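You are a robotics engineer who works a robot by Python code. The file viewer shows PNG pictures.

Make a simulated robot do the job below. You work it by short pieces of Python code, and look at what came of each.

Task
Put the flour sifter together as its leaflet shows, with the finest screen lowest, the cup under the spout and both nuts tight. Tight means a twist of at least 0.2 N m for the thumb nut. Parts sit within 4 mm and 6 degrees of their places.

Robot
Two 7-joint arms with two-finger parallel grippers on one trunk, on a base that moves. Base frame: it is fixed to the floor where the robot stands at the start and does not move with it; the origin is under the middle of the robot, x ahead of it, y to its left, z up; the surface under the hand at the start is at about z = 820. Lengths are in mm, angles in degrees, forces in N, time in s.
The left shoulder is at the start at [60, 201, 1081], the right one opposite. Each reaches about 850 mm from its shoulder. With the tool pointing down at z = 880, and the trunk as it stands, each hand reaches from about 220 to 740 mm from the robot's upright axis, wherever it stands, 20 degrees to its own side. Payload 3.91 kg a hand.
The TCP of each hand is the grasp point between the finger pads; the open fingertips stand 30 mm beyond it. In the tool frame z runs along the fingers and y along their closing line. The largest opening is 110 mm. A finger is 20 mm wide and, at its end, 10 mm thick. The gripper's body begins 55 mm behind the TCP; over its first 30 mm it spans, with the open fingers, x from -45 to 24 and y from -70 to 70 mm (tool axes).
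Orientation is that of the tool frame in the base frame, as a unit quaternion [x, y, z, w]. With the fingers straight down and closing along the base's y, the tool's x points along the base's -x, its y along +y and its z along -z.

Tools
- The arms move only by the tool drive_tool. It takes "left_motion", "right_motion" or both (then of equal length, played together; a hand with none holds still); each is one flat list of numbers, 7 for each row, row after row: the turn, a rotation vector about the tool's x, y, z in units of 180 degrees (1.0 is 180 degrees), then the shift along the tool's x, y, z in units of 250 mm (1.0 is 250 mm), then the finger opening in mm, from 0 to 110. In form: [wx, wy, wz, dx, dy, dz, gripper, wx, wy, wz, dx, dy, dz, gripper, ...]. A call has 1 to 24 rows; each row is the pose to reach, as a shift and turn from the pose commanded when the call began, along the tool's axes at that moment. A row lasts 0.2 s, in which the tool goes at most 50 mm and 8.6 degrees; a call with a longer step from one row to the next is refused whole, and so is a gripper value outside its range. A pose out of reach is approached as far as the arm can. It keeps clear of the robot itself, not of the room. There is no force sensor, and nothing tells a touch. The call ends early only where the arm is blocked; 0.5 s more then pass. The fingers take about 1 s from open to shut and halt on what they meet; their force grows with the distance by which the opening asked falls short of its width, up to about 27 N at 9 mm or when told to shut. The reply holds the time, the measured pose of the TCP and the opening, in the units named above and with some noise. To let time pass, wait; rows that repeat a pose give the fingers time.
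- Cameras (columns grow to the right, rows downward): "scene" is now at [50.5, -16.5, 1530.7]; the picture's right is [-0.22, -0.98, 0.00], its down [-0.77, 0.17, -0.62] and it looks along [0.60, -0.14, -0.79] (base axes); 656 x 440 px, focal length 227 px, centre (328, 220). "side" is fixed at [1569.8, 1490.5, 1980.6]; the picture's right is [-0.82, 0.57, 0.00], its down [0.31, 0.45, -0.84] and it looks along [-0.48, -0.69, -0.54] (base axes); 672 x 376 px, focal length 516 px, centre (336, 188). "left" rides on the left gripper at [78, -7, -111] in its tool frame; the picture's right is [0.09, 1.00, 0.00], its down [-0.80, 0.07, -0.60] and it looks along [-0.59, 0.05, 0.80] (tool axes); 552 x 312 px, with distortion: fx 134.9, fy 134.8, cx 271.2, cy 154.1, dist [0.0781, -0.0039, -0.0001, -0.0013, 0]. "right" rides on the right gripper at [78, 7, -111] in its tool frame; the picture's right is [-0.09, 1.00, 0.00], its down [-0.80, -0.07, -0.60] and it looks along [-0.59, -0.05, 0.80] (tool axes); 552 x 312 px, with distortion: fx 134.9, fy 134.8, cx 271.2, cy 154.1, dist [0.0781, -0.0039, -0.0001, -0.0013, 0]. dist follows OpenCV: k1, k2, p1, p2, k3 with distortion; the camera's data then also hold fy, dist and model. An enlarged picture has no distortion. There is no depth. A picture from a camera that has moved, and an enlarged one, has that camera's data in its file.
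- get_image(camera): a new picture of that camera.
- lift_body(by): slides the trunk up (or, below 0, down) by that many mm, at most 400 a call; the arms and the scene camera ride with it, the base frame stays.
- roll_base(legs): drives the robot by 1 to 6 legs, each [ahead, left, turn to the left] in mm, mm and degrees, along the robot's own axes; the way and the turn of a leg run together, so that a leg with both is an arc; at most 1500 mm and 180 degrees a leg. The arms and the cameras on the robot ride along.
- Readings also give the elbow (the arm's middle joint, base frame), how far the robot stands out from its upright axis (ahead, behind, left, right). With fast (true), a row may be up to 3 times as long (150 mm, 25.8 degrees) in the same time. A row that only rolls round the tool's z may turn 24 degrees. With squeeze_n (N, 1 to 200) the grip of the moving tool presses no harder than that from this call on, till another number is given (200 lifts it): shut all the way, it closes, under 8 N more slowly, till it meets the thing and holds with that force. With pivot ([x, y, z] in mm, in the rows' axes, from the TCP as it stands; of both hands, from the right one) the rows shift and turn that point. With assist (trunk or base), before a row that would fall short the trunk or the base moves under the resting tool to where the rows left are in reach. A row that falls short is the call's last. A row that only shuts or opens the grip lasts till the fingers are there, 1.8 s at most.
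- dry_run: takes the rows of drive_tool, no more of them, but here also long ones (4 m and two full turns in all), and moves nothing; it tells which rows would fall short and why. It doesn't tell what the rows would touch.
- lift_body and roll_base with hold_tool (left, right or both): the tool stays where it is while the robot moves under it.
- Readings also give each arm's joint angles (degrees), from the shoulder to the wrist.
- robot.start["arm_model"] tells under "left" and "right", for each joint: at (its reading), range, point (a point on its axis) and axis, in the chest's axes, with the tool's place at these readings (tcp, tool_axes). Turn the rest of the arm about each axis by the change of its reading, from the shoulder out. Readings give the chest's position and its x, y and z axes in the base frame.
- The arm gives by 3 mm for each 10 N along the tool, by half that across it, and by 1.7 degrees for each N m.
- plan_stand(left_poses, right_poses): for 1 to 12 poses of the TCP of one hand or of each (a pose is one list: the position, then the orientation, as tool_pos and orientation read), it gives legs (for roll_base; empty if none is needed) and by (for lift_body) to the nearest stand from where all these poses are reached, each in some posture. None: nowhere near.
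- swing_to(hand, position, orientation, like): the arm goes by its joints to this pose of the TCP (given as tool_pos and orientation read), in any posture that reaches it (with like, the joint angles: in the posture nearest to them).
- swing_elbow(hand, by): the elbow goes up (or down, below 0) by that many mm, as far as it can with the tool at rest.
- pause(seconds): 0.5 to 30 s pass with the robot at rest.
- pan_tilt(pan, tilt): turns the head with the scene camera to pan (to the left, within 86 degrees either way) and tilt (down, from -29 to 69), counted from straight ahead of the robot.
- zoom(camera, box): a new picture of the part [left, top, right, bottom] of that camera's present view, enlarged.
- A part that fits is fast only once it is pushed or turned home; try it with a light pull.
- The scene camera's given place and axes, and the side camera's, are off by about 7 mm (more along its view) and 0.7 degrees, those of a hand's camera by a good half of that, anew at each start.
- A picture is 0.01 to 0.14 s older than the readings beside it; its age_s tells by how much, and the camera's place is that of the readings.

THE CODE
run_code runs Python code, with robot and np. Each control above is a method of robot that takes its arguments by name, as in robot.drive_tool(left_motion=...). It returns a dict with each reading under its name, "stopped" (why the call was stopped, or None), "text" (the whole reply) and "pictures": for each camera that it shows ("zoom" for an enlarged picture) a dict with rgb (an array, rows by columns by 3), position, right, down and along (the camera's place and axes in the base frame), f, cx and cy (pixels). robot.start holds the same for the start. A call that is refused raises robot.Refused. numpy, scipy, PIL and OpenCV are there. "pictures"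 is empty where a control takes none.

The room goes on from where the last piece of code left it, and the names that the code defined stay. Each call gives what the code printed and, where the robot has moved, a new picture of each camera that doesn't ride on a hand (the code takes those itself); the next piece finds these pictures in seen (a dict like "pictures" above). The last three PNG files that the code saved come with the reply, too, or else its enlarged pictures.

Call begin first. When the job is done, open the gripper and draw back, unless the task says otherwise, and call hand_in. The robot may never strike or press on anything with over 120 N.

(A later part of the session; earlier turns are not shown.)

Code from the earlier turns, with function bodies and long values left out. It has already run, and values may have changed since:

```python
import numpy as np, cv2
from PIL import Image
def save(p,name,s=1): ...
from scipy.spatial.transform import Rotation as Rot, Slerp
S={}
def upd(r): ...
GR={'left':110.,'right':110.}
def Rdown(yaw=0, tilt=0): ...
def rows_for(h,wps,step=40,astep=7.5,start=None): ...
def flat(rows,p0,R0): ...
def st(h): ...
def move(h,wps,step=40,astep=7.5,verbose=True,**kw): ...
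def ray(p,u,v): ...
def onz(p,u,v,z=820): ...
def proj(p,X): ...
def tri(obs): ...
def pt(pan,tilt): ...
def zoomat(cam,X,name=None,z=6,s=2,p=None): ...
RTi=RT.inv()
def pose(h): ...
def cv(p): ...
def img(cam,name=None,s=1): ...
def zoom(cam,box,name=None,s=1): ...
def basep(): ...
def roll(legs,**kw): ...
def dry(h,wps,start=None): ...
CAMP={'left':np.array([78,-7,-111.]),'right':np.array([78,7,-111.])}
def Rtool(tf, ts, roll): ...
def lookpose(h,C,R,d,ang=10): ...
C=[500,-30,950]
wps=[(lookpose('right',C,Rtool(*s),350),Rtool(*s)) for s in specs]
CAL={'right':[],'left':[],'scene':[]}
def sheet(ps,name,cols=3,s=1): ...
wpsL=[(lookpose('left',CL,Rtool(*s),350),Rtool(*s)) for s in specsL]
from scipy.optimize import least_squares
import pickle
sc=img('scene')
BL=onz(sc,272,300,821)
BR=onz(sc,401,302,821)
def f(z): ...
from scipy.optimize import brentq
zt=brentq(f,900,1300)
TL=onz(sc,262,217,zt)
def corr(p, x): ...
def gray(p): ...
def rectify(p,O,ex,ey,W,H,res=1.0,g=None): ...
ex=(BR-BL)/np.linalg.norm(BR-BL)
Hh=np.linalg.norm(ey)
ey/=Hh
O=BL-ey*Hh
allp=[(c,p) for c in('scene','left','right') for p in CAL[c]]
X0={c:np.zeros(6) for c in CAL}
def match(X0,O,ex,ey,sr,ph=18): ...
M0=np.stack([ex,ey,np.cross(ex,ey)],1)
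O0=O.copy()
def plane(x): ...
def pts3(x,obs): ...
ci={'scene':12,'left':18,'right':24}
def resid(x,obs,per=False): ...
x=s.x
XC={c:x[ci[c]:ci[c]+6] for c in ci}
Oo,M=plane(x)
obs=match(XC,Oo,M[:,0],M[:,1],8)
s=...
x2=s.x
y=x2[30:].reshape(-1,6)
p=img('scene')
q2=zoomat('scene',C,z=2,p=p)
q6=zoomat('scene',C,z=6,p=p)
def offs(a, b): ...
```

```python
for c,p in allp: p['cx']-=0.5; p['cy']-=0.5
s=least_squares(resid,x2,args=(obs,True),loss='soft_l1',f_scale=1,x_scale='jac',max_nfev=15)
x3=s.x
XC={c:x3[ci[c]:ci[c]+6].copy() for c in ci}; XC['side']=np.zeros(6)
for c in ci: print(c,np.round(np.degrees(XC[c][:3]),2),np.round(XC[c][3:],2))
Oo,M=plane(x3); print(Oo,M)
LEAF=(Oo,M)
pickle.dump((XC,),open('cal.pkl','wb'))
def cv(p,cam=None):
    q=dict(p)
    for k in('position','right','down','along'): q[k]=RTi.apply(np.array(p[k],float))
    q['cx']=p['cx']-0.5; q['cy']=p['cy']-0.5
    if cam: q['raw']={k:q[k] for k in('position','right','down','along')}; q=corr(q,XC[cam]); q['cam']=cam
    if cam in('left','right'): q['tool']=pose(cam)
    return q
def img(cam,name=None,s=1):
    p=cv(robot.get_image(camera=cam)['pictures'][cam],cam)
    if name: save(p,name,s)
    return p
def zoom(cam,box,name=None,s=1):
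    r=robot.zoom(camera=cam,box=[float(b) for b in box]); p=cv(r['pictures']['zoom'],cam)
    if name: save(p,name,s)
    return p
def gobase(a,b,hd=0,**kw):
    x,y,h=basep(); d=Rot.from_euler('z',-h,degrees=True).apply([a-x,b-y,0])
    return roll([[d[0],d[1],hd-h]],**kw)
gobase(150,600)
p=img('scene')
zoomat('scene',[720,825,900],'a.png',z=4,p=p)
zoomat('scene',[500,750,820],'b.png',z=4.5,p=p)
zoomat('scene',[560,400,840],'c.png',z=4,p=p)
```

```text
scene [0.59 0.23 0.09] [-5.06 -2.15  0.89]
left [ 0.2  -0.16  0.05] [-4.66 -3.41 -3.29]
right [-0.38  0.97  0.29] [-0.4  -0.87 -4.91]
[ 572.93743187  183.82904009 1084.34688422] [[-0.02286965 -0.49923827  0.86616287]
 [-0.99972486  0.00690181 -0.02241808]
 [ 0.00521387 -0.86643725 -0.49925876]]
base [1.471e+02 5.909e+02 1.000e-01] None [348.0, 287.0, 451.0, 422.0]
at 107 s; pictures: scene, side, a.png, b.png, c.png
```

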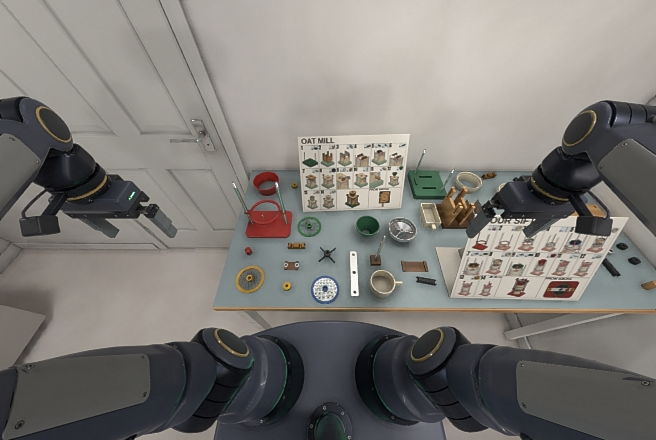

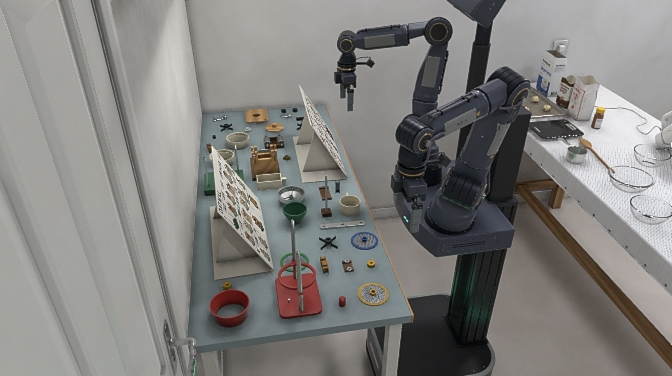

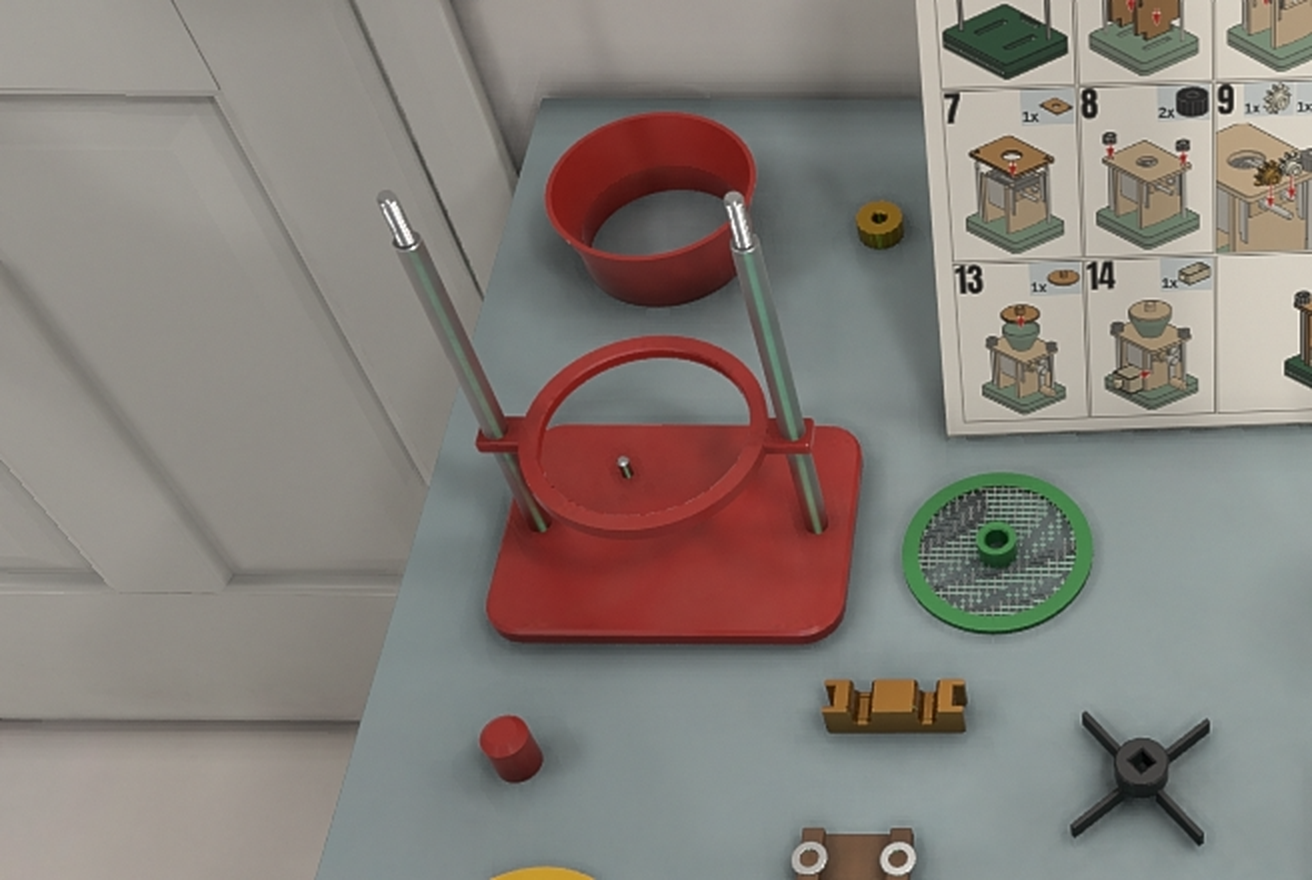

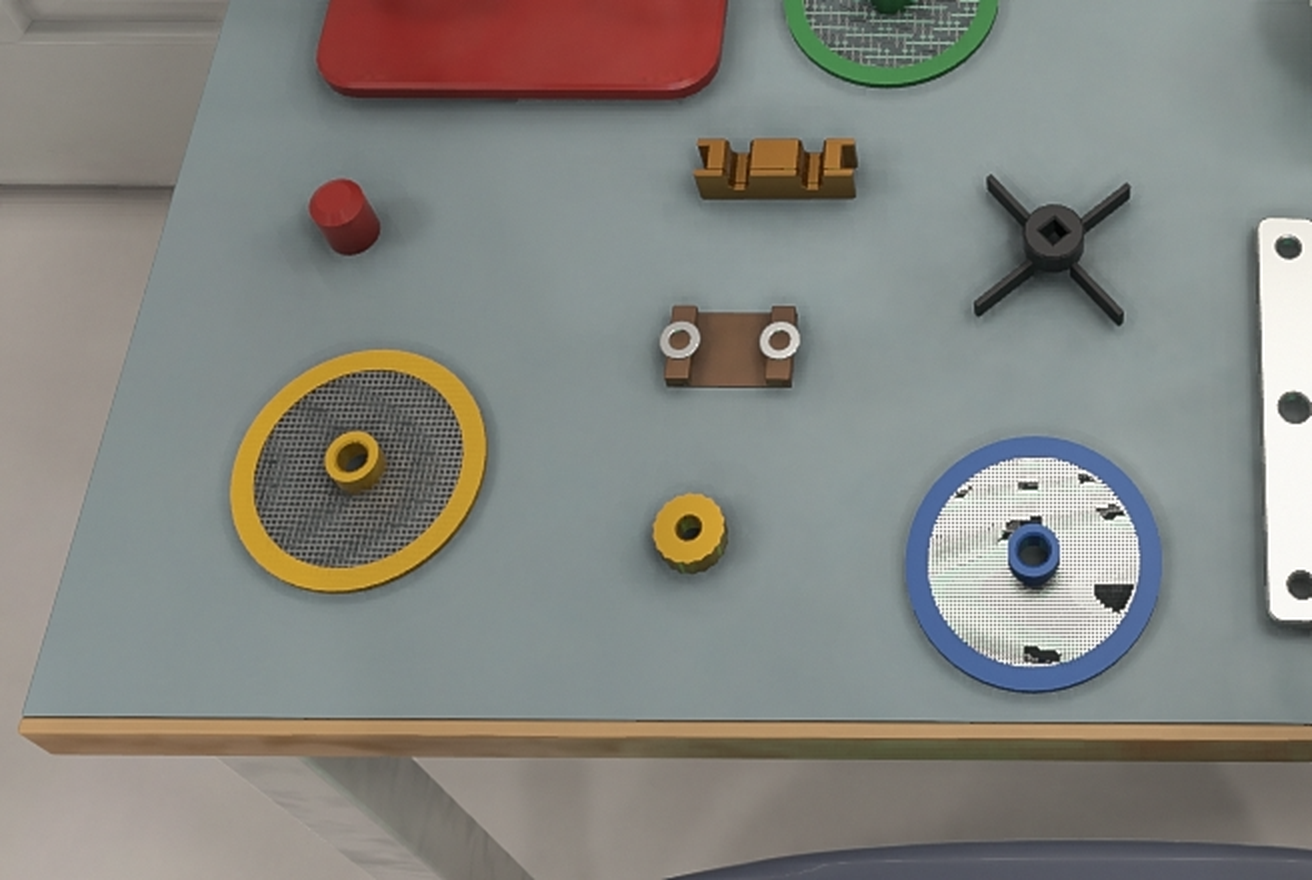

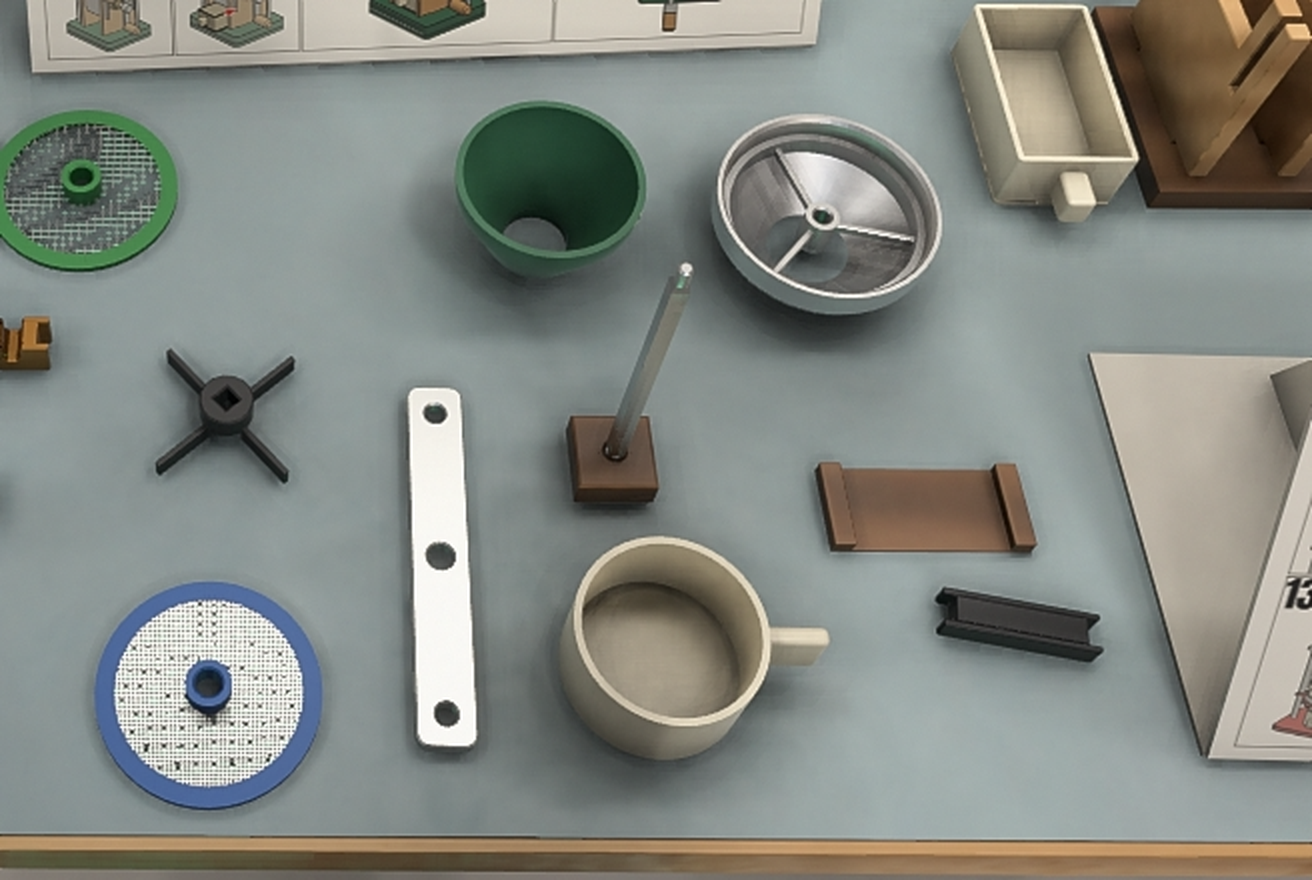

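```python
PIC={}
_zoom=zoom
def zoom(cam,box,name=None,s=1):
    p=_zoom(cam,box,name,s); p['s']=s
    if name: PIC[name]=p
    return p
def U(name,u,v):
    p=PIC[name]; s=p['s']; return (p,(u+0.5)/s-0.5,(v+0.5)/s-0.5)
zoomat('scene',[705,825,950],'a.png',z=6)
zoomat('side',[705,825,950],'b.png',z=3.4)
```

```text
at 107 s; pictures: a.png, b.png
```

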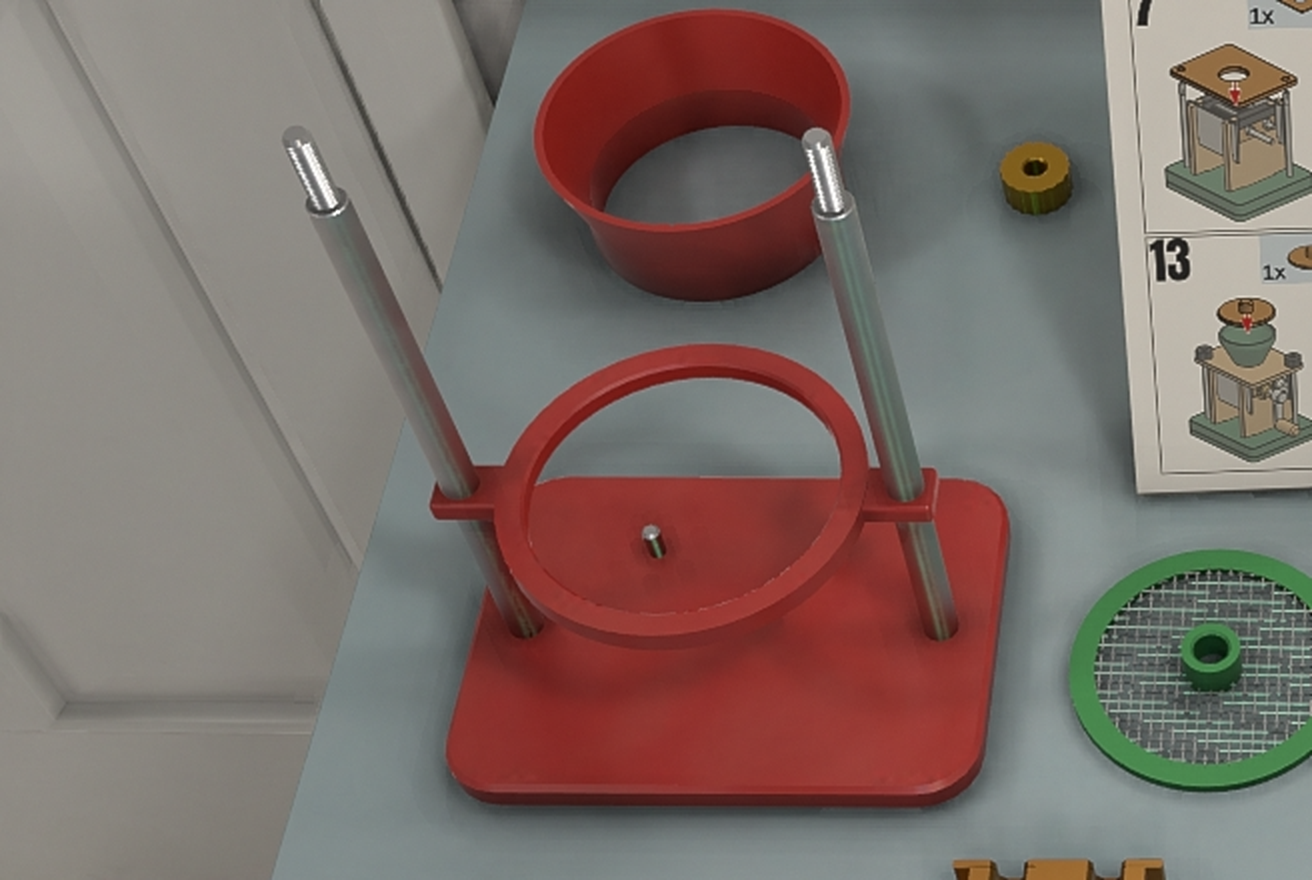

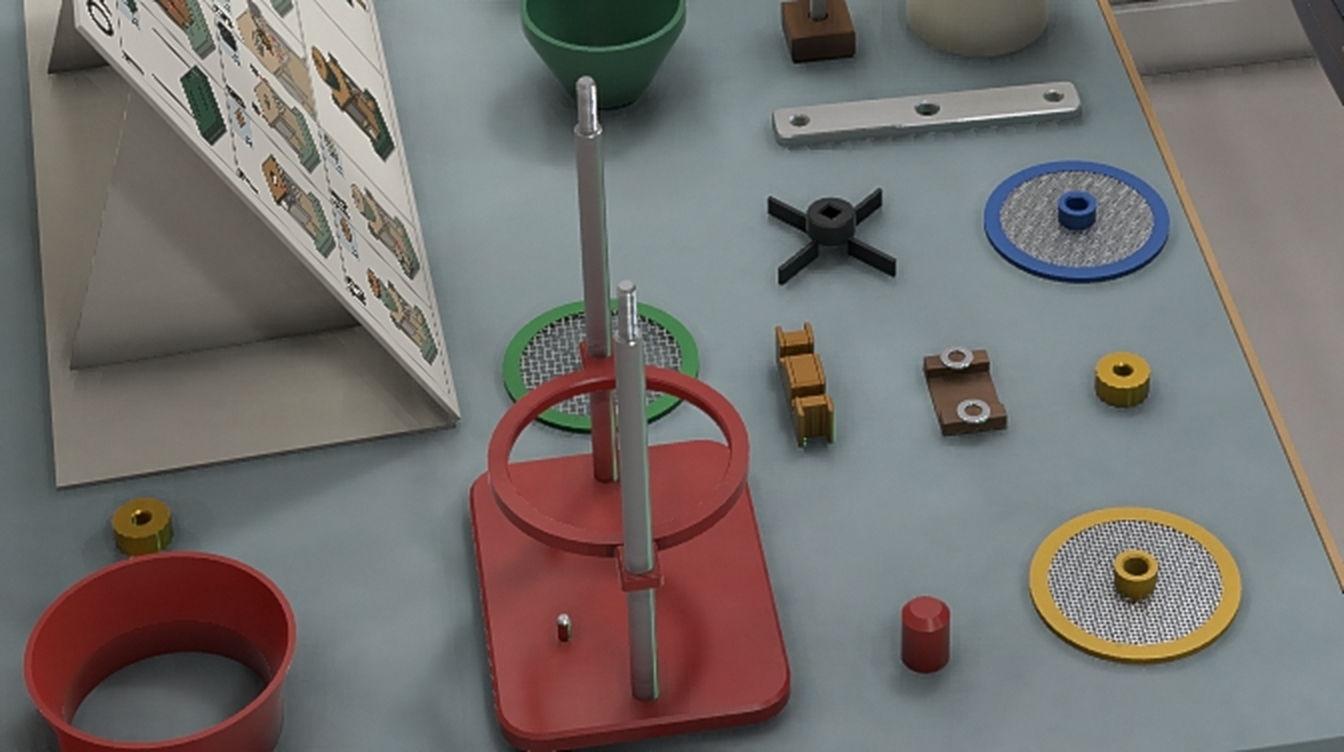

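```python
prs={'Ltop':((296,136),(627,287)),'Rtop':((817,137),(585,81)),'Lsh':((327,202),(628,338)),'Rsh':((834,205),(589,131)),'Lbot':((527,627),(646,691)),'Rbot':((941,629),(607,475)),'pin':((652,533),(563,618)),'greenhub':((1211,648),(600,355))}
for n,(a,b) in prs.items():
    X,e=tri([U('a.png',*a),U('b.png',*b)]); print(n,np.round(X,1),e)
print(onz(*U('a.png',527,627),830),onz(*U('a.png',941,629),830))
sceneStand=PIC['a.png']; sideStand=PIC['b.png']
```

```text
Ltop [ 727.3  899.  1062.6] [4.91, 4.91]
Rtop [ 727.2  758.3 1063.1] [5.43, 5.43]
Lsh [ 728.   899.5 1036.3] [4.88, 4.88]
Rsh [ 727.   758.6 1036.3] [4.98, 4.98]
Lbot [726.9 898.3 832. ] [5.8, 5.8]
Rbot [726.5 758.1 831.7] [6.03, 6.03]
pin [758.5 858.6 843.2] [5.93, 5.93]
greenhub [719.8 667.1 828.3] [4.87, 4.87]
[722.18741674 900.89457957 830.        ] [721.29362953 760.74152897 830.        ]
at 107 s; pictures: none, as the robot has not moved
```

```python
CMD={}
def look(h,C,R,d,name=None,z=3,ang=10,via=None,s=2):
    P=lookpose(h,C,R,d,ang)
    r=move(h,(via or [])+[(P,R)])
    upd(robot.pause(seconds=0.5))
    return hz(h,C,name,z,s)
def hz(h,C,name=None,z=3,s=2):
    # zoom of a hand camera round a world point (no extra picture needed)
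    p,R=pose(h); sg=1 if h=='left' else -1
    ax=HCAM[h]
    q=dict(position=p+R.apply(CAMP[h]),right=R.apply(ax[0]),down=R.apply(ax[1]),along=R.apply(ax[2]),f=134.9,fy=134.8,cx=271.2,cy=154.1,dist=np.array([0.0781,-0.0039,-0.0001,-0.0013,0]))
    q=corr(q,XC[h])
    u,v=proj(q,C)[0]; W,H=552,312; w,hh=W/z/2,H/z/2
    u=min(max(u,w),W-w); v=min(max(v,hh),H-hh)
    return zoom(h,[u-w,v-hh,u+w,v+hh],name,s)
HCAM={}
for h in('left','right'):
    A=np.mean([[p['tool'][1].inv().apply(p[k]) for k in('right','down','along')] for p in CAL[h]],0); HCAM[h]=A
    Pm=np.array([p['tool'][1].inv().apply(p['position']-p['tool'][0]) for p in CAL[h]]); CAMP[h]=Pm.mean(0); print(h,np.round(A,4),Pm.mean(0),Pm.std(0))
SC=[722,830,930]
V=[]
V.append(look('left',SC,Rtool(0,0,0),340,'a.png',z=3,ang=0))
V.append(look('left',SC,Rtool(30,0,0),330,'b.png',z=2.6,via=[([600,830,1180],Rtool(10,0,0))]))
```

```text
left [[ 0.0882  0.9961  0.    ]
 [-0.8005  0.0709 -0.5951]
 [-0.5928  0.0524  0.8037]] [  78.79065354   -6.79450959 -111.14871823] [0.70291732 0.92416281 1.01043841]
right [[-8.820e-02  9.961e-01 -4.000e-04]
 [-8.008e-01 -7.120e-02 -5.946e-01]
 [-5.923e-01 -5.210e-02  8.040e-01]] [  78.10529566    7.01907549 -111.35213838] [1.30388693 0.81329135 0.49083163]
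left p=[ 801.5  835.5 1159.5] z=[ 0.    -0.002 -1.   ] y=[ 0.001  1.    -0.002] w=110.1 j=[  3.  59.  32.  24. -48. 102.   6.]
left p=[ 632.7  838.2 1122.9] z=[ 0.501  0.    -0.865] y=[0.001 1.    0.001] w=110.1 j=[ 32.  12.  39. 112. -49.  37.  34.]
at 114 s; pictures: scene, side, a.png, b.png
```

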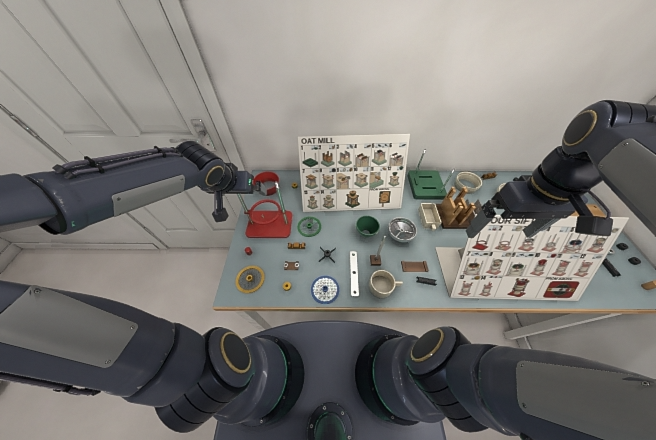

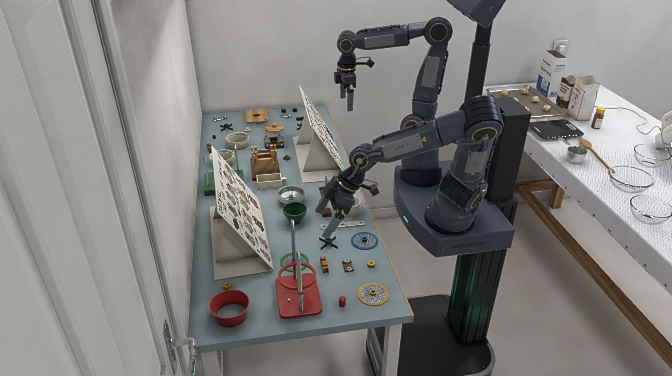

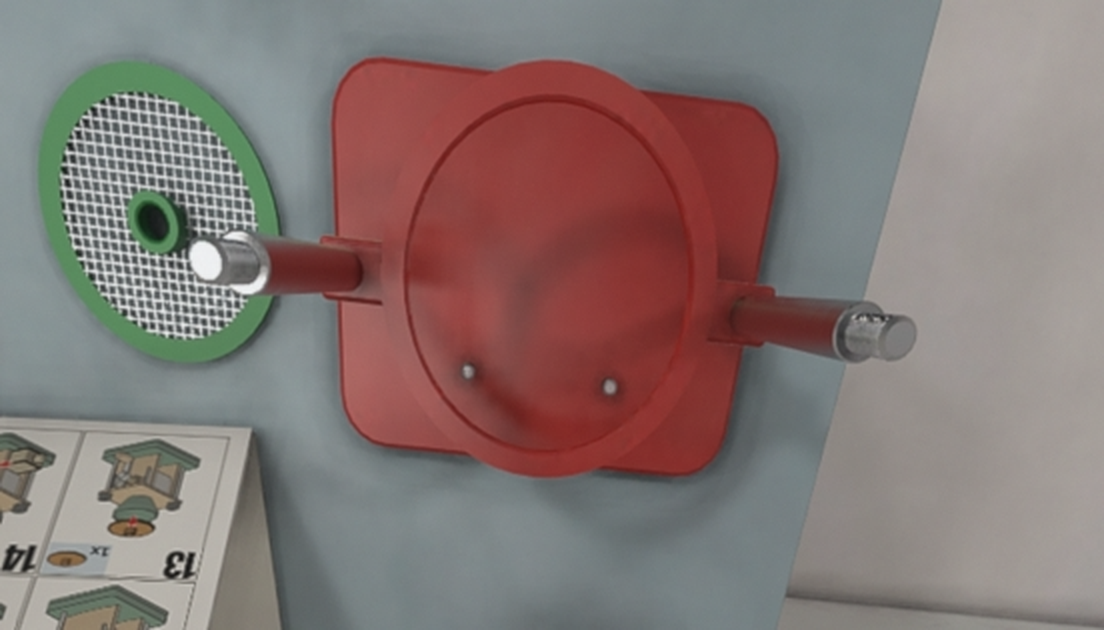

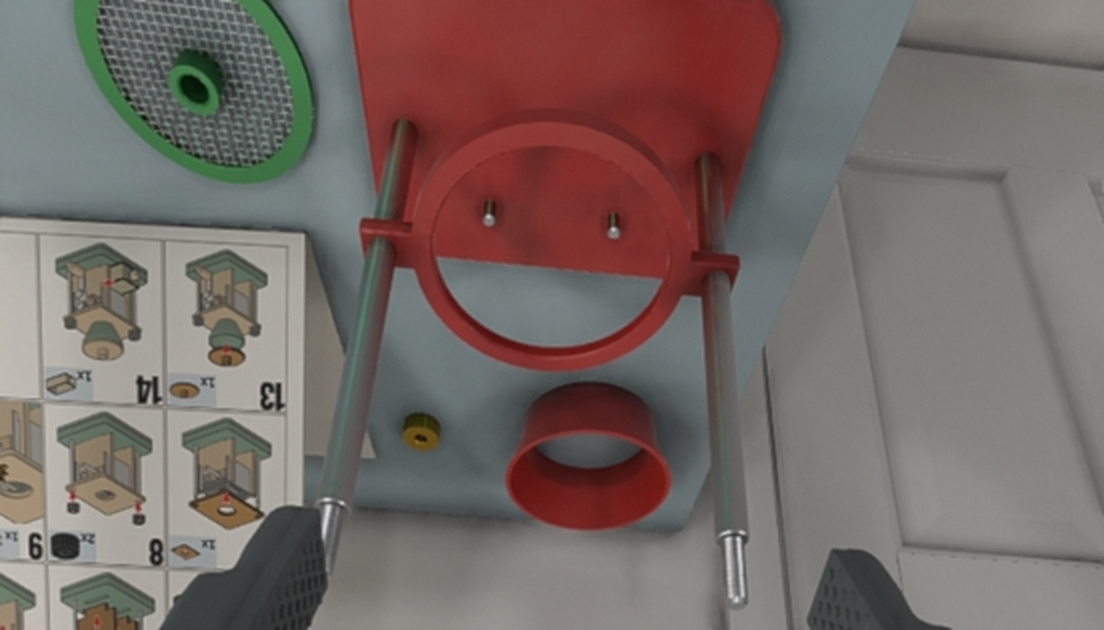

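```python
CAMP={'left':np.array([78,-7,-111.]),'right':np.array([78,7,-111.])}
y=x3[30:].reshape(-1,6)
def camR(p): 
    M=np.stack([p['right'],p['down'],p['along']],1); return Rot.from_matrix(M)
for h,W in(('left',wpsL),('right',wps)):
    Rc=Rot.from_matrix(HCAM[h].T)
    ks=[k for k,(c,p) in enumerate(allp) if c==h]
    T=[];Cm=[];Rd=[]
    for k in ks:
        p=allp[k][1]
        t=corr(corr(p,XC[h]),y[k]); 
        # undo the mount offset
        Rt=camR(t)*Rot.from_rotvec(XC[h][:3]).inv(); pt_=t['position']-Rt.apply(XC[h][3:])
        Rtool_=Rt*Rc.inv(); T.append((pt_-Rtool_.apply(CAMP[h]),Rtool_))
        R2=camR(p)*Rc.inv(); Cm.append((p['position']-R2.apply(CAMP[h]),R2)); Rd.append(p['tool'])
    def chain(x):
        Cp,CR=T[0][0]+x[:3],Rot.from_rotvec(x[3:])*T[0][1]; out=[(Cp,CR)]
        for i in range(1,len(W)):
            mp,mR=Rd[i-1]; Cp=Cp+CR.apply(mR.inv().apply(W[i][0]-mp)); CR=CR*mR.inv()*W[i][1]; out.append((Cp,CR))
        return out
    def dif(A,B): return np.array([np.r_[a[0]-b[0],np.degrees((a[1]*b[1].inv()).as_rotvec())] for a,b in zip(A,B)])
    sx=least_squares(lambda x:(dif(chain(x),T)*[1,1,1,5,5,5]).ravel(),np.zeros(6)).x
    for n,A,B in(('cam-true',Cm,T),('read-true',Rd,T),('cmd-true',chain(sx),T),('read-cam',Rd,Cm),('cmd-cam',chain(sx),Cm),('cmd-read',chain(sx),Rd)):
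        d=dif(A,B); print(h,n,'mean',np.round(d.mean(0),2),'std',np.round(d.std(0),2))
```

```text
left cam-true mean [-0.38 -0.12 -0.07 -0.02  0.   -0.01] std [0.42 0.57 0.62 0.08 0.05 0.05]
left read-true mean [ 0.81 -0.09  0.01  0.01 -0.01 -0.01] std [0.59 0.55 0.68 0.06 0.06 0.11]
left cmd-true mean [-0.   -0.   -0.   -0.01 -0.    0.02] std [1.03 1.34 0.78 0.12 0.13 0.12]
left read-cam mean [ 1.18  0.02  0.08  0.03 -0.01  0.  ] std [0.71 0.93 0.79 0.07 0.08 0.12]
left cmd-cam mean [ 0.38  0.12  0.07  0.02 -0.    0.03] std [1.26 1.6  1.18 0.17 0.14 0.14]
left cmd-read mean [-0.81  0.09 -0.01 -0.02  0.    0.03] std [0.97 1.43 1.16 0.12 0.11 0.15]
right cam-true mean [ 0.46  0.13  0.16  0.02 -0.   -0.  ] std [0.63 0.67 0.5  0.05 0.05 0.04]
right read-true mean [ 0.42 -0.19 -0.23 -0.   -0.03 -0.01] std [0.64 0.44 0.57 0.07 0.08 0.09]
right cmd-true mean [-0.    0.   -0.   -0.   -0.01 -0.02] std [0.99 1.14 0.76 0.11 0.16 0.13]
right read-cam mean [-0.03 -0.33 -0.39 -0.02 -0.03 -0.01] std [1.08 0.65 0.66 0.09 0.09 0.1 ]
right cmd-cam mean [-0.46 -0.13 -0.16 -0.02 -0.01 -0.01] std [1.13 1.23 0.97 0.12 0.17 0.12]
right cmd-read mean [-0.42  0.19  0.23 -0.    0.03 -0.01] std [1.12 1.09 1.01 0.11 0.18 0.14]
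at 114 s; pictures: none, as the robot has not moved
```

```python
from scipy.ndimage import map_coordinates, gaussian_filter, gaussian_filter1d
def circ(c,r,n=72,R=None,a0=0,a1=360,pol=0):
    t=np.radians(np.linspace(a0,a1,n,endpoint=(a1-a0<360)))
    P=np.stack([np.cos(t),np.sin(t),0*t],1); T=np.stack([-np.sin(t),np.cos(t),0*t],1)
    if R is not None: P=R.apply(P);T=R.apply(T)
    return np.array(c,float)+r*P,T
def seg(a,b,n=12):
    a=np.array(a,float);b=np.array(b,float);t=np.linspace(0,1,n)[:,None]
    return a+(b-a)*t,np.tile((b-a)/np.linalg.norm(b-a),(n,1))
def cyl(p,a,b,r,n=12):
    a=np.array(a,float);b=np.array(b,float);ax=(b-a)/np.linalg.norm(b-a)
    d=p['position']-a; d=d-ax*(d@ax); D=np.linalg.norm(d); d/=D; e=np.cross(ax,d)
    s=min(r/D,0.99); c=np.sqrt(1-s*s)
    return [seg(a+r*(s*d+sg*c*e),b+r*(s*d+sg*c*e),n) for sg in(1,-1)]
def facing(p,c):
    d=p['position']-np.array(c); return np.degrees(np.arctan2(d[1],d[0]))
def _prep(p):
    if '_f' not in p: p['_f']=gaussian_filter(np.sqrt(np.asarray(p['rgb']).astype(np.float32))*16,(0.7,0.7,0))
    return p['_f']
def cat(L): return np.concatenate([l[0] for l in L]),np.concatenate([l[1] for l in L])
def findedges(p,P,T,sr,thr=2.0):
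    uv=proj(p,P); t=proj(p,P+T*0.1)-uv; t/=np.linalg.norm(t,axis=1,keepdims=True)+1e-12; n=np.stack([t[:,1],-t[:,0]],1)
    s=np.arange(-sr-1,sr+1.01,0.25); F=_prep(p); H,W=F.shape[:2]
    prof=0
    for o in(-1,0,1):
        xs=uv[:,0,None]+n[:,0,None]*s+o*t[:,0,None]; ys=uv[:,1,None]+n[:,1,None]*s+o*t[:,1,None]
        prof=prof+np.stack([map_coordinates(F[...,k],[ys,xs],order=1,mode='nearest') for k in range(3)],-1)/3
    g=np.linalg.norm(gaussian_filter1d(prof,2,axis=1,order=1),axis=2)*4
    pk=np.zeros_like(g,bool); pk[:,1:-1]=(g[:,1:-1]>=g[:,:-2])&(g[:,1:-1]>g[:,2:]); pk[:,np.abs(s)>sr]=False
    sc=np.where(pk,np.sqrt(g)*np.exp(-0.5*(s/(0.7*sr))**2)*(g>thr),0); i=sc.argmax(1); k=np.arange(len(i))
    ok=(sc[k,i]>0)&(uv[:,0]>3)&(uv[:,0]<W-4)&(uv[:,1]>3)&(uv[:,1]<H-4)
    i=np.clip(i,1,len(s)-2); a,b,c=g[k,i-1],g[k,i],g[k,i+1]; d=np.clip((a-c)/(2*(a-2*b+c)-1e-9),-1,1)
    if p.get('mask') is not None:
        ok&=p['mask'][np.clip(uv[:,1].astype(int),0,H-1),np.clip(uv[:,0].astype(int),0,W-1)]
    return uv+n*(s[i]+d*.25)[:,None],n,ok
def fit(model,x0,pics,fix=(),srs=(6,4,2.5,2),jit=None,thr=2.0,verbose=True,prior=None):
    # model(x,p)-> list of (P,T); x0 dict; jit: (deg,mm) sigma of per-picture pose error
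    keys=[k for k in x0 if k not in fix]; x=dict(x0); J=np.zeros((len(pics),6))
    for sr in srs:
        E=[]
        for p,j in zip(pics,J):
            _prep(p); q=corr(p,j) if jit else p
            E.append(findedges(q,*cat(model(x,q)),sr,thr))
        def res(v,raw=False):
            y=dict(x); y.update(zip(keys,v)); out=[]
            Jv=v[len(keys):].reshape(-1,6)
            for i,(p,(e,n,ok)) in enumerate(zip(pics,E)):
                q=corr(p,Jv[i]) if jit else p
                out.append((((proj(q,cat(model(y,q))[0])-e)*n).sum(1))[ok])
            if raw: return out
            if jit:
                for p,jv in zip(pics,Jv):
                    sg={'side':(0.3,3),'scene':(0.04,0.4)}.get(p.get('cam'),jit)
                    out.append(np.r_[jv[:3]/np.radians(sg[0]),jv[3:]/sg[1]]*0.5)
            if prior: out.append(np.array([(y[k]-m)/s_*0.5 for k,(m,s_) in prior.items()]))
            return np.concatenate(out)
        v0=np.r_[[x[k] for k in keys],J.ravel() if jit else []]
        nprior=(6*len(pics) if jit else 0)+(len(prior) if prior else 0)
        fs=max(0.35,sr/6)
        def loss(z):
            r=np.empty((3,len(z))); r[0]=np.log1p(z); r[1]=1/(1+z); r[2]=-1/(1+z)**2
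            if nprior: r[0,-nprior:]=z[-nprior:]; r[1,-nprior:]=1; r[2,-nprior:]=0
            return r
        s=least_squares(res,v0,loss=loss,f_scale=fs,x_scale='jac',max_nfev=30)
        x.update(zip(keys,map(float,s.x)))
        if jit: J=s.x[len(keys):].reshape(-1,6)
    R_=res(s.x,True)
    if verbose: print({k:round(v,2) for k,v in x.items()},'| inl',[f"{(np.abs(r)<0.7).sum()}/{len(e[2])}" for r,e in zip(R_,E)],'med',np.round([np.median(np.abs(r)) if len(r) else -1 for r in R_],2))
    fit.J=J; fit.pics=[corr(p,j) if jit else p for p,j in zip(pics,J)]
    return x
def overlay(p,L,s=2,col=(0,255,0),crop=True,pad=25,maxw=None):
    im=cv2.resize(np.asarray(p['rgb']).astype(np.uint8),None,fx=s,fy=s,interpolation=cv2.INTER_CUBIC)
    uv=(proj(p,cat(L)[0])+0.5)*s-0.5
    for u,v in uv:
        if abs(u)<1e4 and abs(v)<1e4: cv2.circle(im,(int(round(u*8)),int(round(v*8))),7,col,-1,cv2.LINE_AA,3)
    if crop:
        a=np.clip(uv.min(0)-pad,0,None).astype(int);b=(uv.max(0)+pad).astype(int); im=im[a[1]:b[1],a[0]:b[0]]
    return im
def hcat(ims,name,H=None,maxw=1400):
    ims=[i for i in ims if i.size]
    H=H or max(i.shape[0] for i in ims)
    ims=[cv2.resize(i,(max(1,int(i.shape[1]*H/i.shape[0])),H),interpolation=cv2.INTER_AREA if i.shape[0]>H else cv2.INTER_CUBIC) for i in ims]
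    o=np.concatenate(ims,1)
    if o.shape[1]>maxw: o=cv2.resize(o,None,fx=maxw/o.shape[1],fy=maxw/o.shape[1],interpolation=cv2.INTER_AREA)
    Image.fromarray(o).save(name)
def show(model,x,pics,name='a.png',s=2,H=None,**kw): hcat([overlay(p,model(x,p),s,**kw) for p in pics],name,H)
vA,vB=V
def UU(p,u,v,s=2): return (p,(u+.5)/s-.5,(v+.5)/s-.5)
print('Ltop',tri([UU(sceneStand,296,136),UU(vA,896,338),UU(vB,738,603)]))
print('Rtop',tri([UU(sceneStand,817,137),UU(vA,206,259)]))
print('Lsh',tri([UU(sceneStand,327,202),UU(vA,862,332),UU(vB,733,537)]))
print('pinL',tri([UU(sceneStand,652,533),UU(vA,609,387),UU(vB,614,232)]))
print('pinR',tri([UU(vA,468,371),UU(vB,489,219)]))
print('green',tri([UU(sceneStand,1211,648),UU(vA,153,222),UU(vB,195,89)]))
print('ring',tri([UU(sceneStand,682,488),UU(vA,549,280),UU(vB,553,250)]))
```

```text
Ltop (array([ 720.11951104,  899.85551449, 1063.23140793]), [0.57, 0.58, 0.95])
Rtop (array([ 719.20327735,  760.19940245, 1063.76494379]), [0.77, 0.77])
Lsh (array([ 720.21233178,  900.26362399, 1037.38440342]), [0.87, 0.32, 0.62])
pinL (array([751.14922274, 860.83627567, 843.85757158]), [0.68, 0.28, 0.78])
pinR (array([750.15156273, 799.60509559, 844.21125376]), [0.03, 0.03])
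green (array([711.0288946 , 669.43352382, 832.31540811]), [0.97, 0.52, 0.57])
ring (array([716.37431969, 830.3388593 , 909.53184816]), [3.03, 0.33, 2.86])
at 114 s; pictures: none, as the robot has not moved
```

```python
def resync(hs=('left','right')):
    for h in hs: CMD[h]=pose(h)
resync()
def move(h,wps,step=40,astep=7.5,verbose=True,**kw):
    rows=rows_for(h,wps,step,astep,start=CMD[h]); r=None
    while rows:
        ch,rows=rows[:24],rows[24:]
        r=upd(robot.drive_tool(**{h+'_motion':flat(ch,*CMD[h])},**kw))
        GR[h]=ch[-1][2]
        if r['stopped']:
            print('STOPPED',r['stopped']); resync([h]); break
        CMD[h]=(ch[-1][0],ch[-1][1])
        e=np.linalg.norm(pose(h)[0]-CMD[h][0])
        if e>6: print('OFF by',np.round(pose(h)[0]-CMD[h][0],1),[l for l in r['text'].split('\n') if 'short' in l or 'reach' in l])
    if verbose: print(st(h))
    return r
def roll(legs,**kw):
    r=upd(robot.roll_base(legs=[[float(x) for x in l] for l in legs],**kw)); resync()
    print('base',np.round(basep(),1),r['stopped'],S['stands out']); return r
def dry(h,wps):
    rows=[(np.array(w[0],float),w[1],GR[h]) for w in wps]
    return robot.dry_run(**{h+'_motion':flat(rows,*CMD[h])})['text']
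def Rz(a): return Rot.from_euler('z',a,degrees=True)
def m_stand(x,p):
    c=np.array([x['a'],x['b'],0]); R=Rz(x['yaw']); L=[]
    W=lambda a,b,z: c+R.apply([a,b,z])
    L+=[circ(W(0,0,x['zr']),x['ri'],60),circ(W(0,0,x['zr']),x['ro'],30,a0=x['yaw']-70,a1=x['yaw']+70),circ(W(0,0,x['zr']),x['ro'],30,a0=x['yaw']+110,a1=x['yaw']+250)]
    for sg in(1,-1):
        L+=cyl(p,W(0,sg*x['d'],x['zr']+8),W(0,sg*x['d'],x['zs']-5),x['rp'],14)
        L+=cyl(p,W(0,sg*x['d'],x['zs']+8),W(0,sg*x['d'],x['zt']-4),x['rt'],5)
        f=facing(p,W(0,sg*x['d'],0))
        L+=[circ(W(0,sg*x['d'],x['zt']),x['rt2'],12),circ(W(0,sg*x['d'],x['zs']),x['rp']-.3,8,a0=f-80,a1=f+80),circ(W(0,sg*x['d'],x['zb']),x['rp'],8,a0=f-60,a1=f+60)]
    return L
xs=dict(a=719.6,b=830.1,yaw=-0.4,zr=911,ri=47,ro=56,d=70,zs=1037.4,zt=1063.4,rp=6,rt=4,rt2=3.5,zb=832)
xs=fit(m_stand,xs,[sceneStand,vA,vB],jit=(0.06,0.55))
show(m_stand,xs,fit.pics,'a.png',H=520)
print(np.round(fit.J*[57.3,57.3,57.3,1,1,1],2))
```

```text
{'a': 719.81, 'b': 830.25, 'yaw': -0.42, 'zr': 910.78, 'ri': 48.67, 'ro': 57.72, 'd': 69.78, 'zs': 1036.65, 'zt': 1063.89, 'rp': 5.82, 'rt': 3.84, 'rt2': 3.04, 'zb': 832.91} | inl ['208/252', '163/252', '188/252'] med [0.18 0.29 0.17]
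[[-0.03 -0.   -0.02 -0.2   0.27  0.07]
 [ 0.07 -0.   -0.01 -0.14  0.66 -0.03]
 [ 0.01 -0.    0.01 -0.27 -0.1  -0.19]]
at 114 s; pictures: a.png
```

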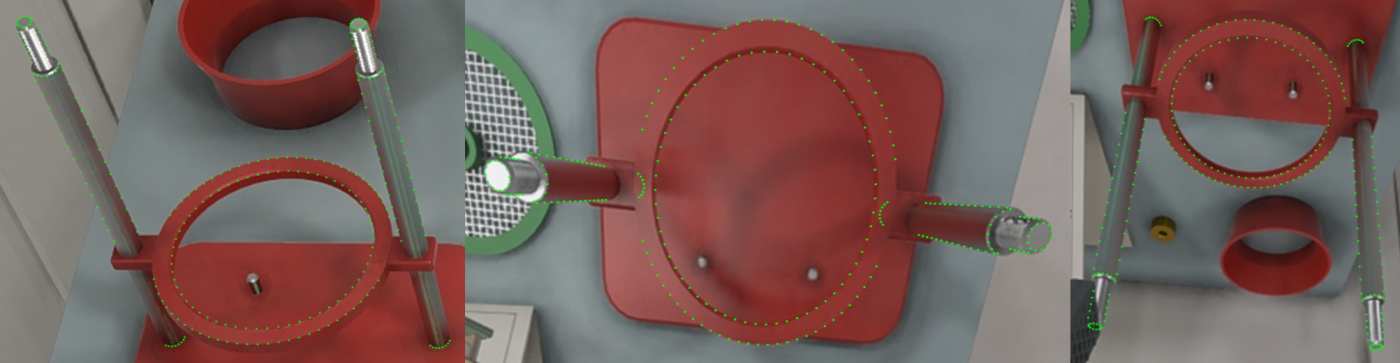

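```python
move('left',[([520,900,1150],Rdown())])
sc=img('scene')
for n,(u,v,z) in dict(cup=(383,281,875),shaft=(376,262,835),fun=(403,230,855)).items(): print(n,onz(sc,u,v,z))
sCup=zoomat('scene',[500,410,880],z=6,p=sc); sFun=zoomat('scene',[660,330,850],z=6,p=sc)
w1=look('right',[500,420,850],Rtool(0,0,0),330,'a.png',z=2.6,ang=3)
w2=look('right',[665,315,850],Rtool(10,0,0),290,'b.png',z=4,ang=8)
w3=look('right',[510,420,890],Rtool(0,40,60),300,'c.png',z=2.6,ang=8,via=[([560,260,1130],Rtool(0,20,30))])
```

```text
left p=[ 517.9  896.9 1151.2] z=[-0.002 -0.    -1.   ] y=[-0.005  1.    -0.   ] w=110.1 j=[ 41.   4.  38. 106. -24.  72.   5.]
cup [461.2090251  414.52676285 875.        ]
shaft [546.38244282 419.36542294 835.        ]
fun [670.23964007 303.49471773 855.        ]
right p=[ 562.9  410.5 1067.8] z=[ 0.001 -0.004 -1.   ] y=[ 0.001  1.    -0.004] w=109.9 j=[ 21.  25.  40. 109. -40.  64.  39.]
right p=[ 669.5  309.7 1028.8] z=[ 0.169  0.001 -0.986] y=[-0.001  1.     0.001] w=109.9 j=[ 30.  35.  35.  94. -49.  55.  25.]
right p=[ 532.7  323.6 1051. ] z=[ 0.001  0.639 -0.769] y=[-0.865  0.386  0.32 ] w=109.9 j=[ 75.  35.  66. 107. -14.  62. -65.]
at 124 s; pictures: scene, side, a.png, b.png, c.png
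```

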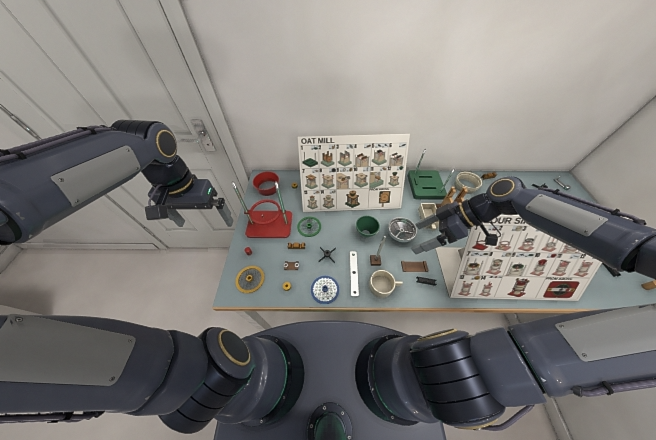

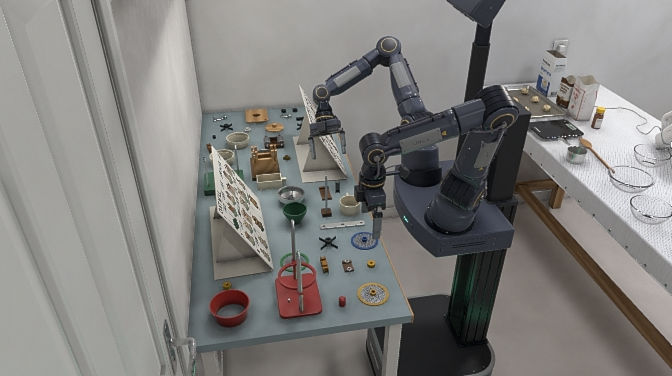

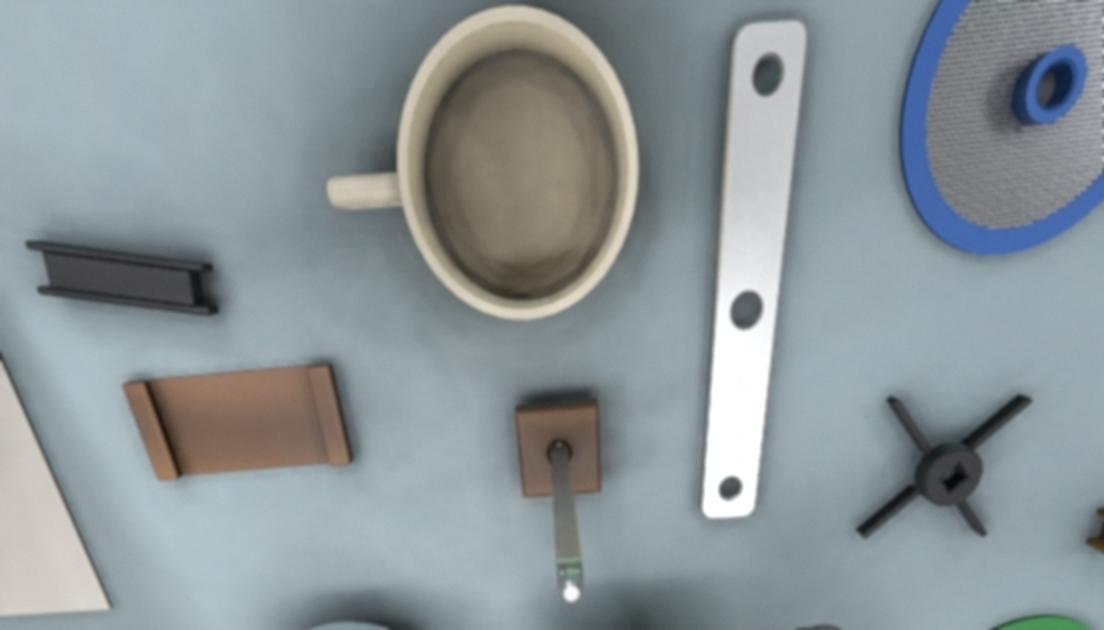

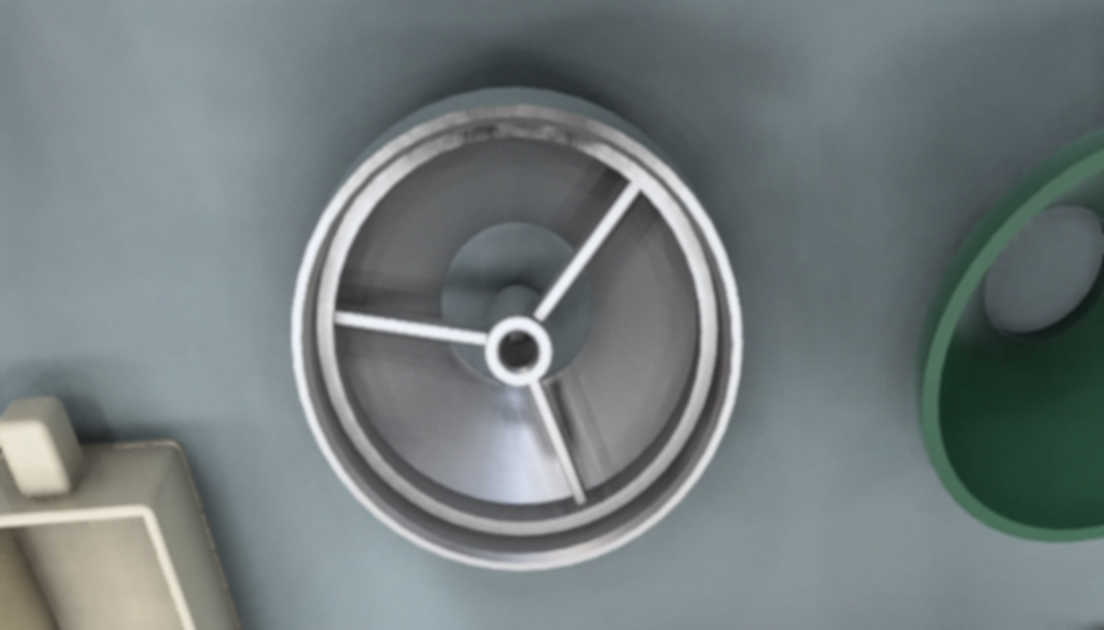

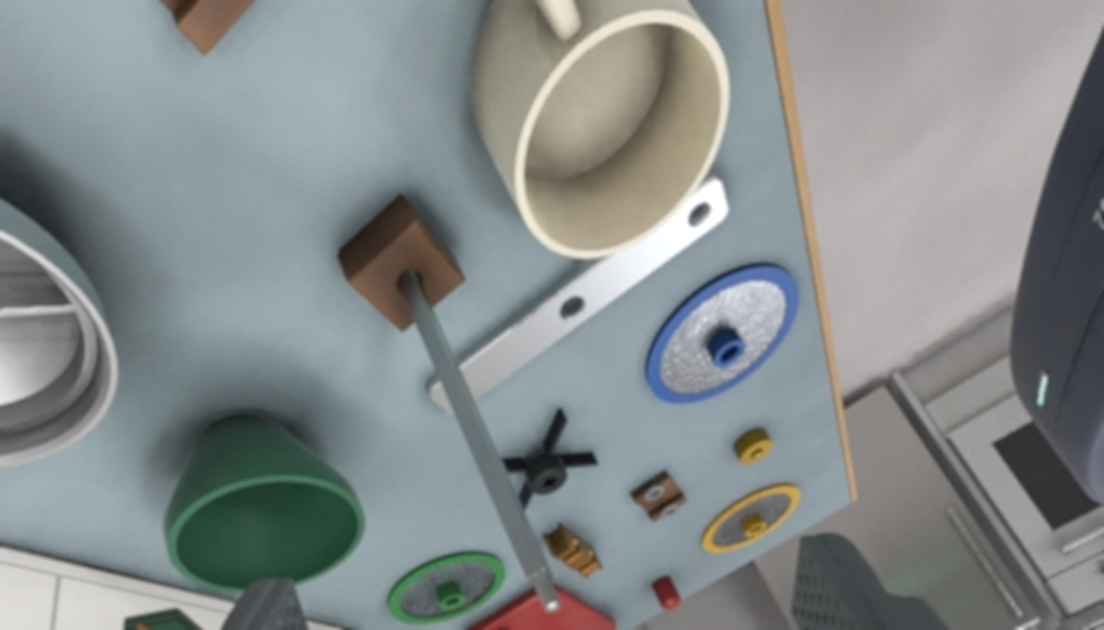

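```python
move('right',[([520,380,1160],Rdown())],verbose=False)
def m_cup(x,p):
    c=lambda z:[x['a'],x['b'],z]; f=facing(p,c(0))
    L=[circ(c(x['z']),x['ro'],60),circ(c(x['z']),x['ri'],60)]
    if np.linalg.norm((p['position']-c(0))[:2])>120: L+=[circ(c(x['z0']),x['ro'],24,a0=f-55,a1=f+55)]
    return L
X,e=tri([UU(w1,518,162),UU(w3,622,134)]); print(X,e)
xc=dict(a=X[0],b=X[1],z=X[2],ro=41,ri=38,z0=821)
xc=fit(m_cup,xc,[sCup,w1,w3],jit=(0.06,0.55),srs=(8,5,3,2))
show(m_cup,xc,fit.pics,'a.png',H=400)
print('tip',tri([UU(w1,571,593),UU(w3,552,605)]))
print('hole',tri([UU(w1,558,453),UU(w3,411,285)]))
print('blue',tri([UU(w1,1055,82),UU(w3,728,351)]))
print('rotor',tri([UU(w1,953,478),UU(w3,548,480)]))
print('bar',tri([UU(w1,746,309),UU(w3,572,307)]),tri([UU(w1,767,74),UU(w3,699,213)]))
print('handle',tri([UU(w1,330,195),UU(w3,541,2)]), onz(*UU(w1,328,193),870), onz(*UU(w1,398,188),870))
save(sFun,'b.png',2)
```

```text
[462.70380544 413.27203595 861.13403868] [0.6, 0.6]
{'a': 464.2, 'b': 413.05, 'z': 865.44, 'ro': 38.43, 'ri': 38.43, 'z0': 816.11} | inl ['72/144', '57/120', '68/144'] med [0.55 0.66 0.64]
tip (array([558.40888448, 420.14197753, 996.002611  ]), [0.83, 0.83])
hole (array([557.81048515, 419.6574112 , 843.34295337]), [0.4, 0.4])
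blue (array([454.69095809, 602.79923833, 832.53281981]), [0.35, 0.35])
rotor (array([583.81220105, 595.21938899, 840.86038898]), [0.42, 0.42])
bar (array([512.99248927, 500.26998917, 829.43159509]), [0.22, 0.22]) (array([443.66794442, 502.38813188, 829.20948855]), [0.11, 0.11])
handle (array([468.09643422, 351.43083533, 875.55299524]), [1.91, 1.91]) [465.33786619 349.62316669 870.        ] [465.95904941 373.03005831 870.        ]
at 127 s; pictures: scene, side, a.png, b.png
```

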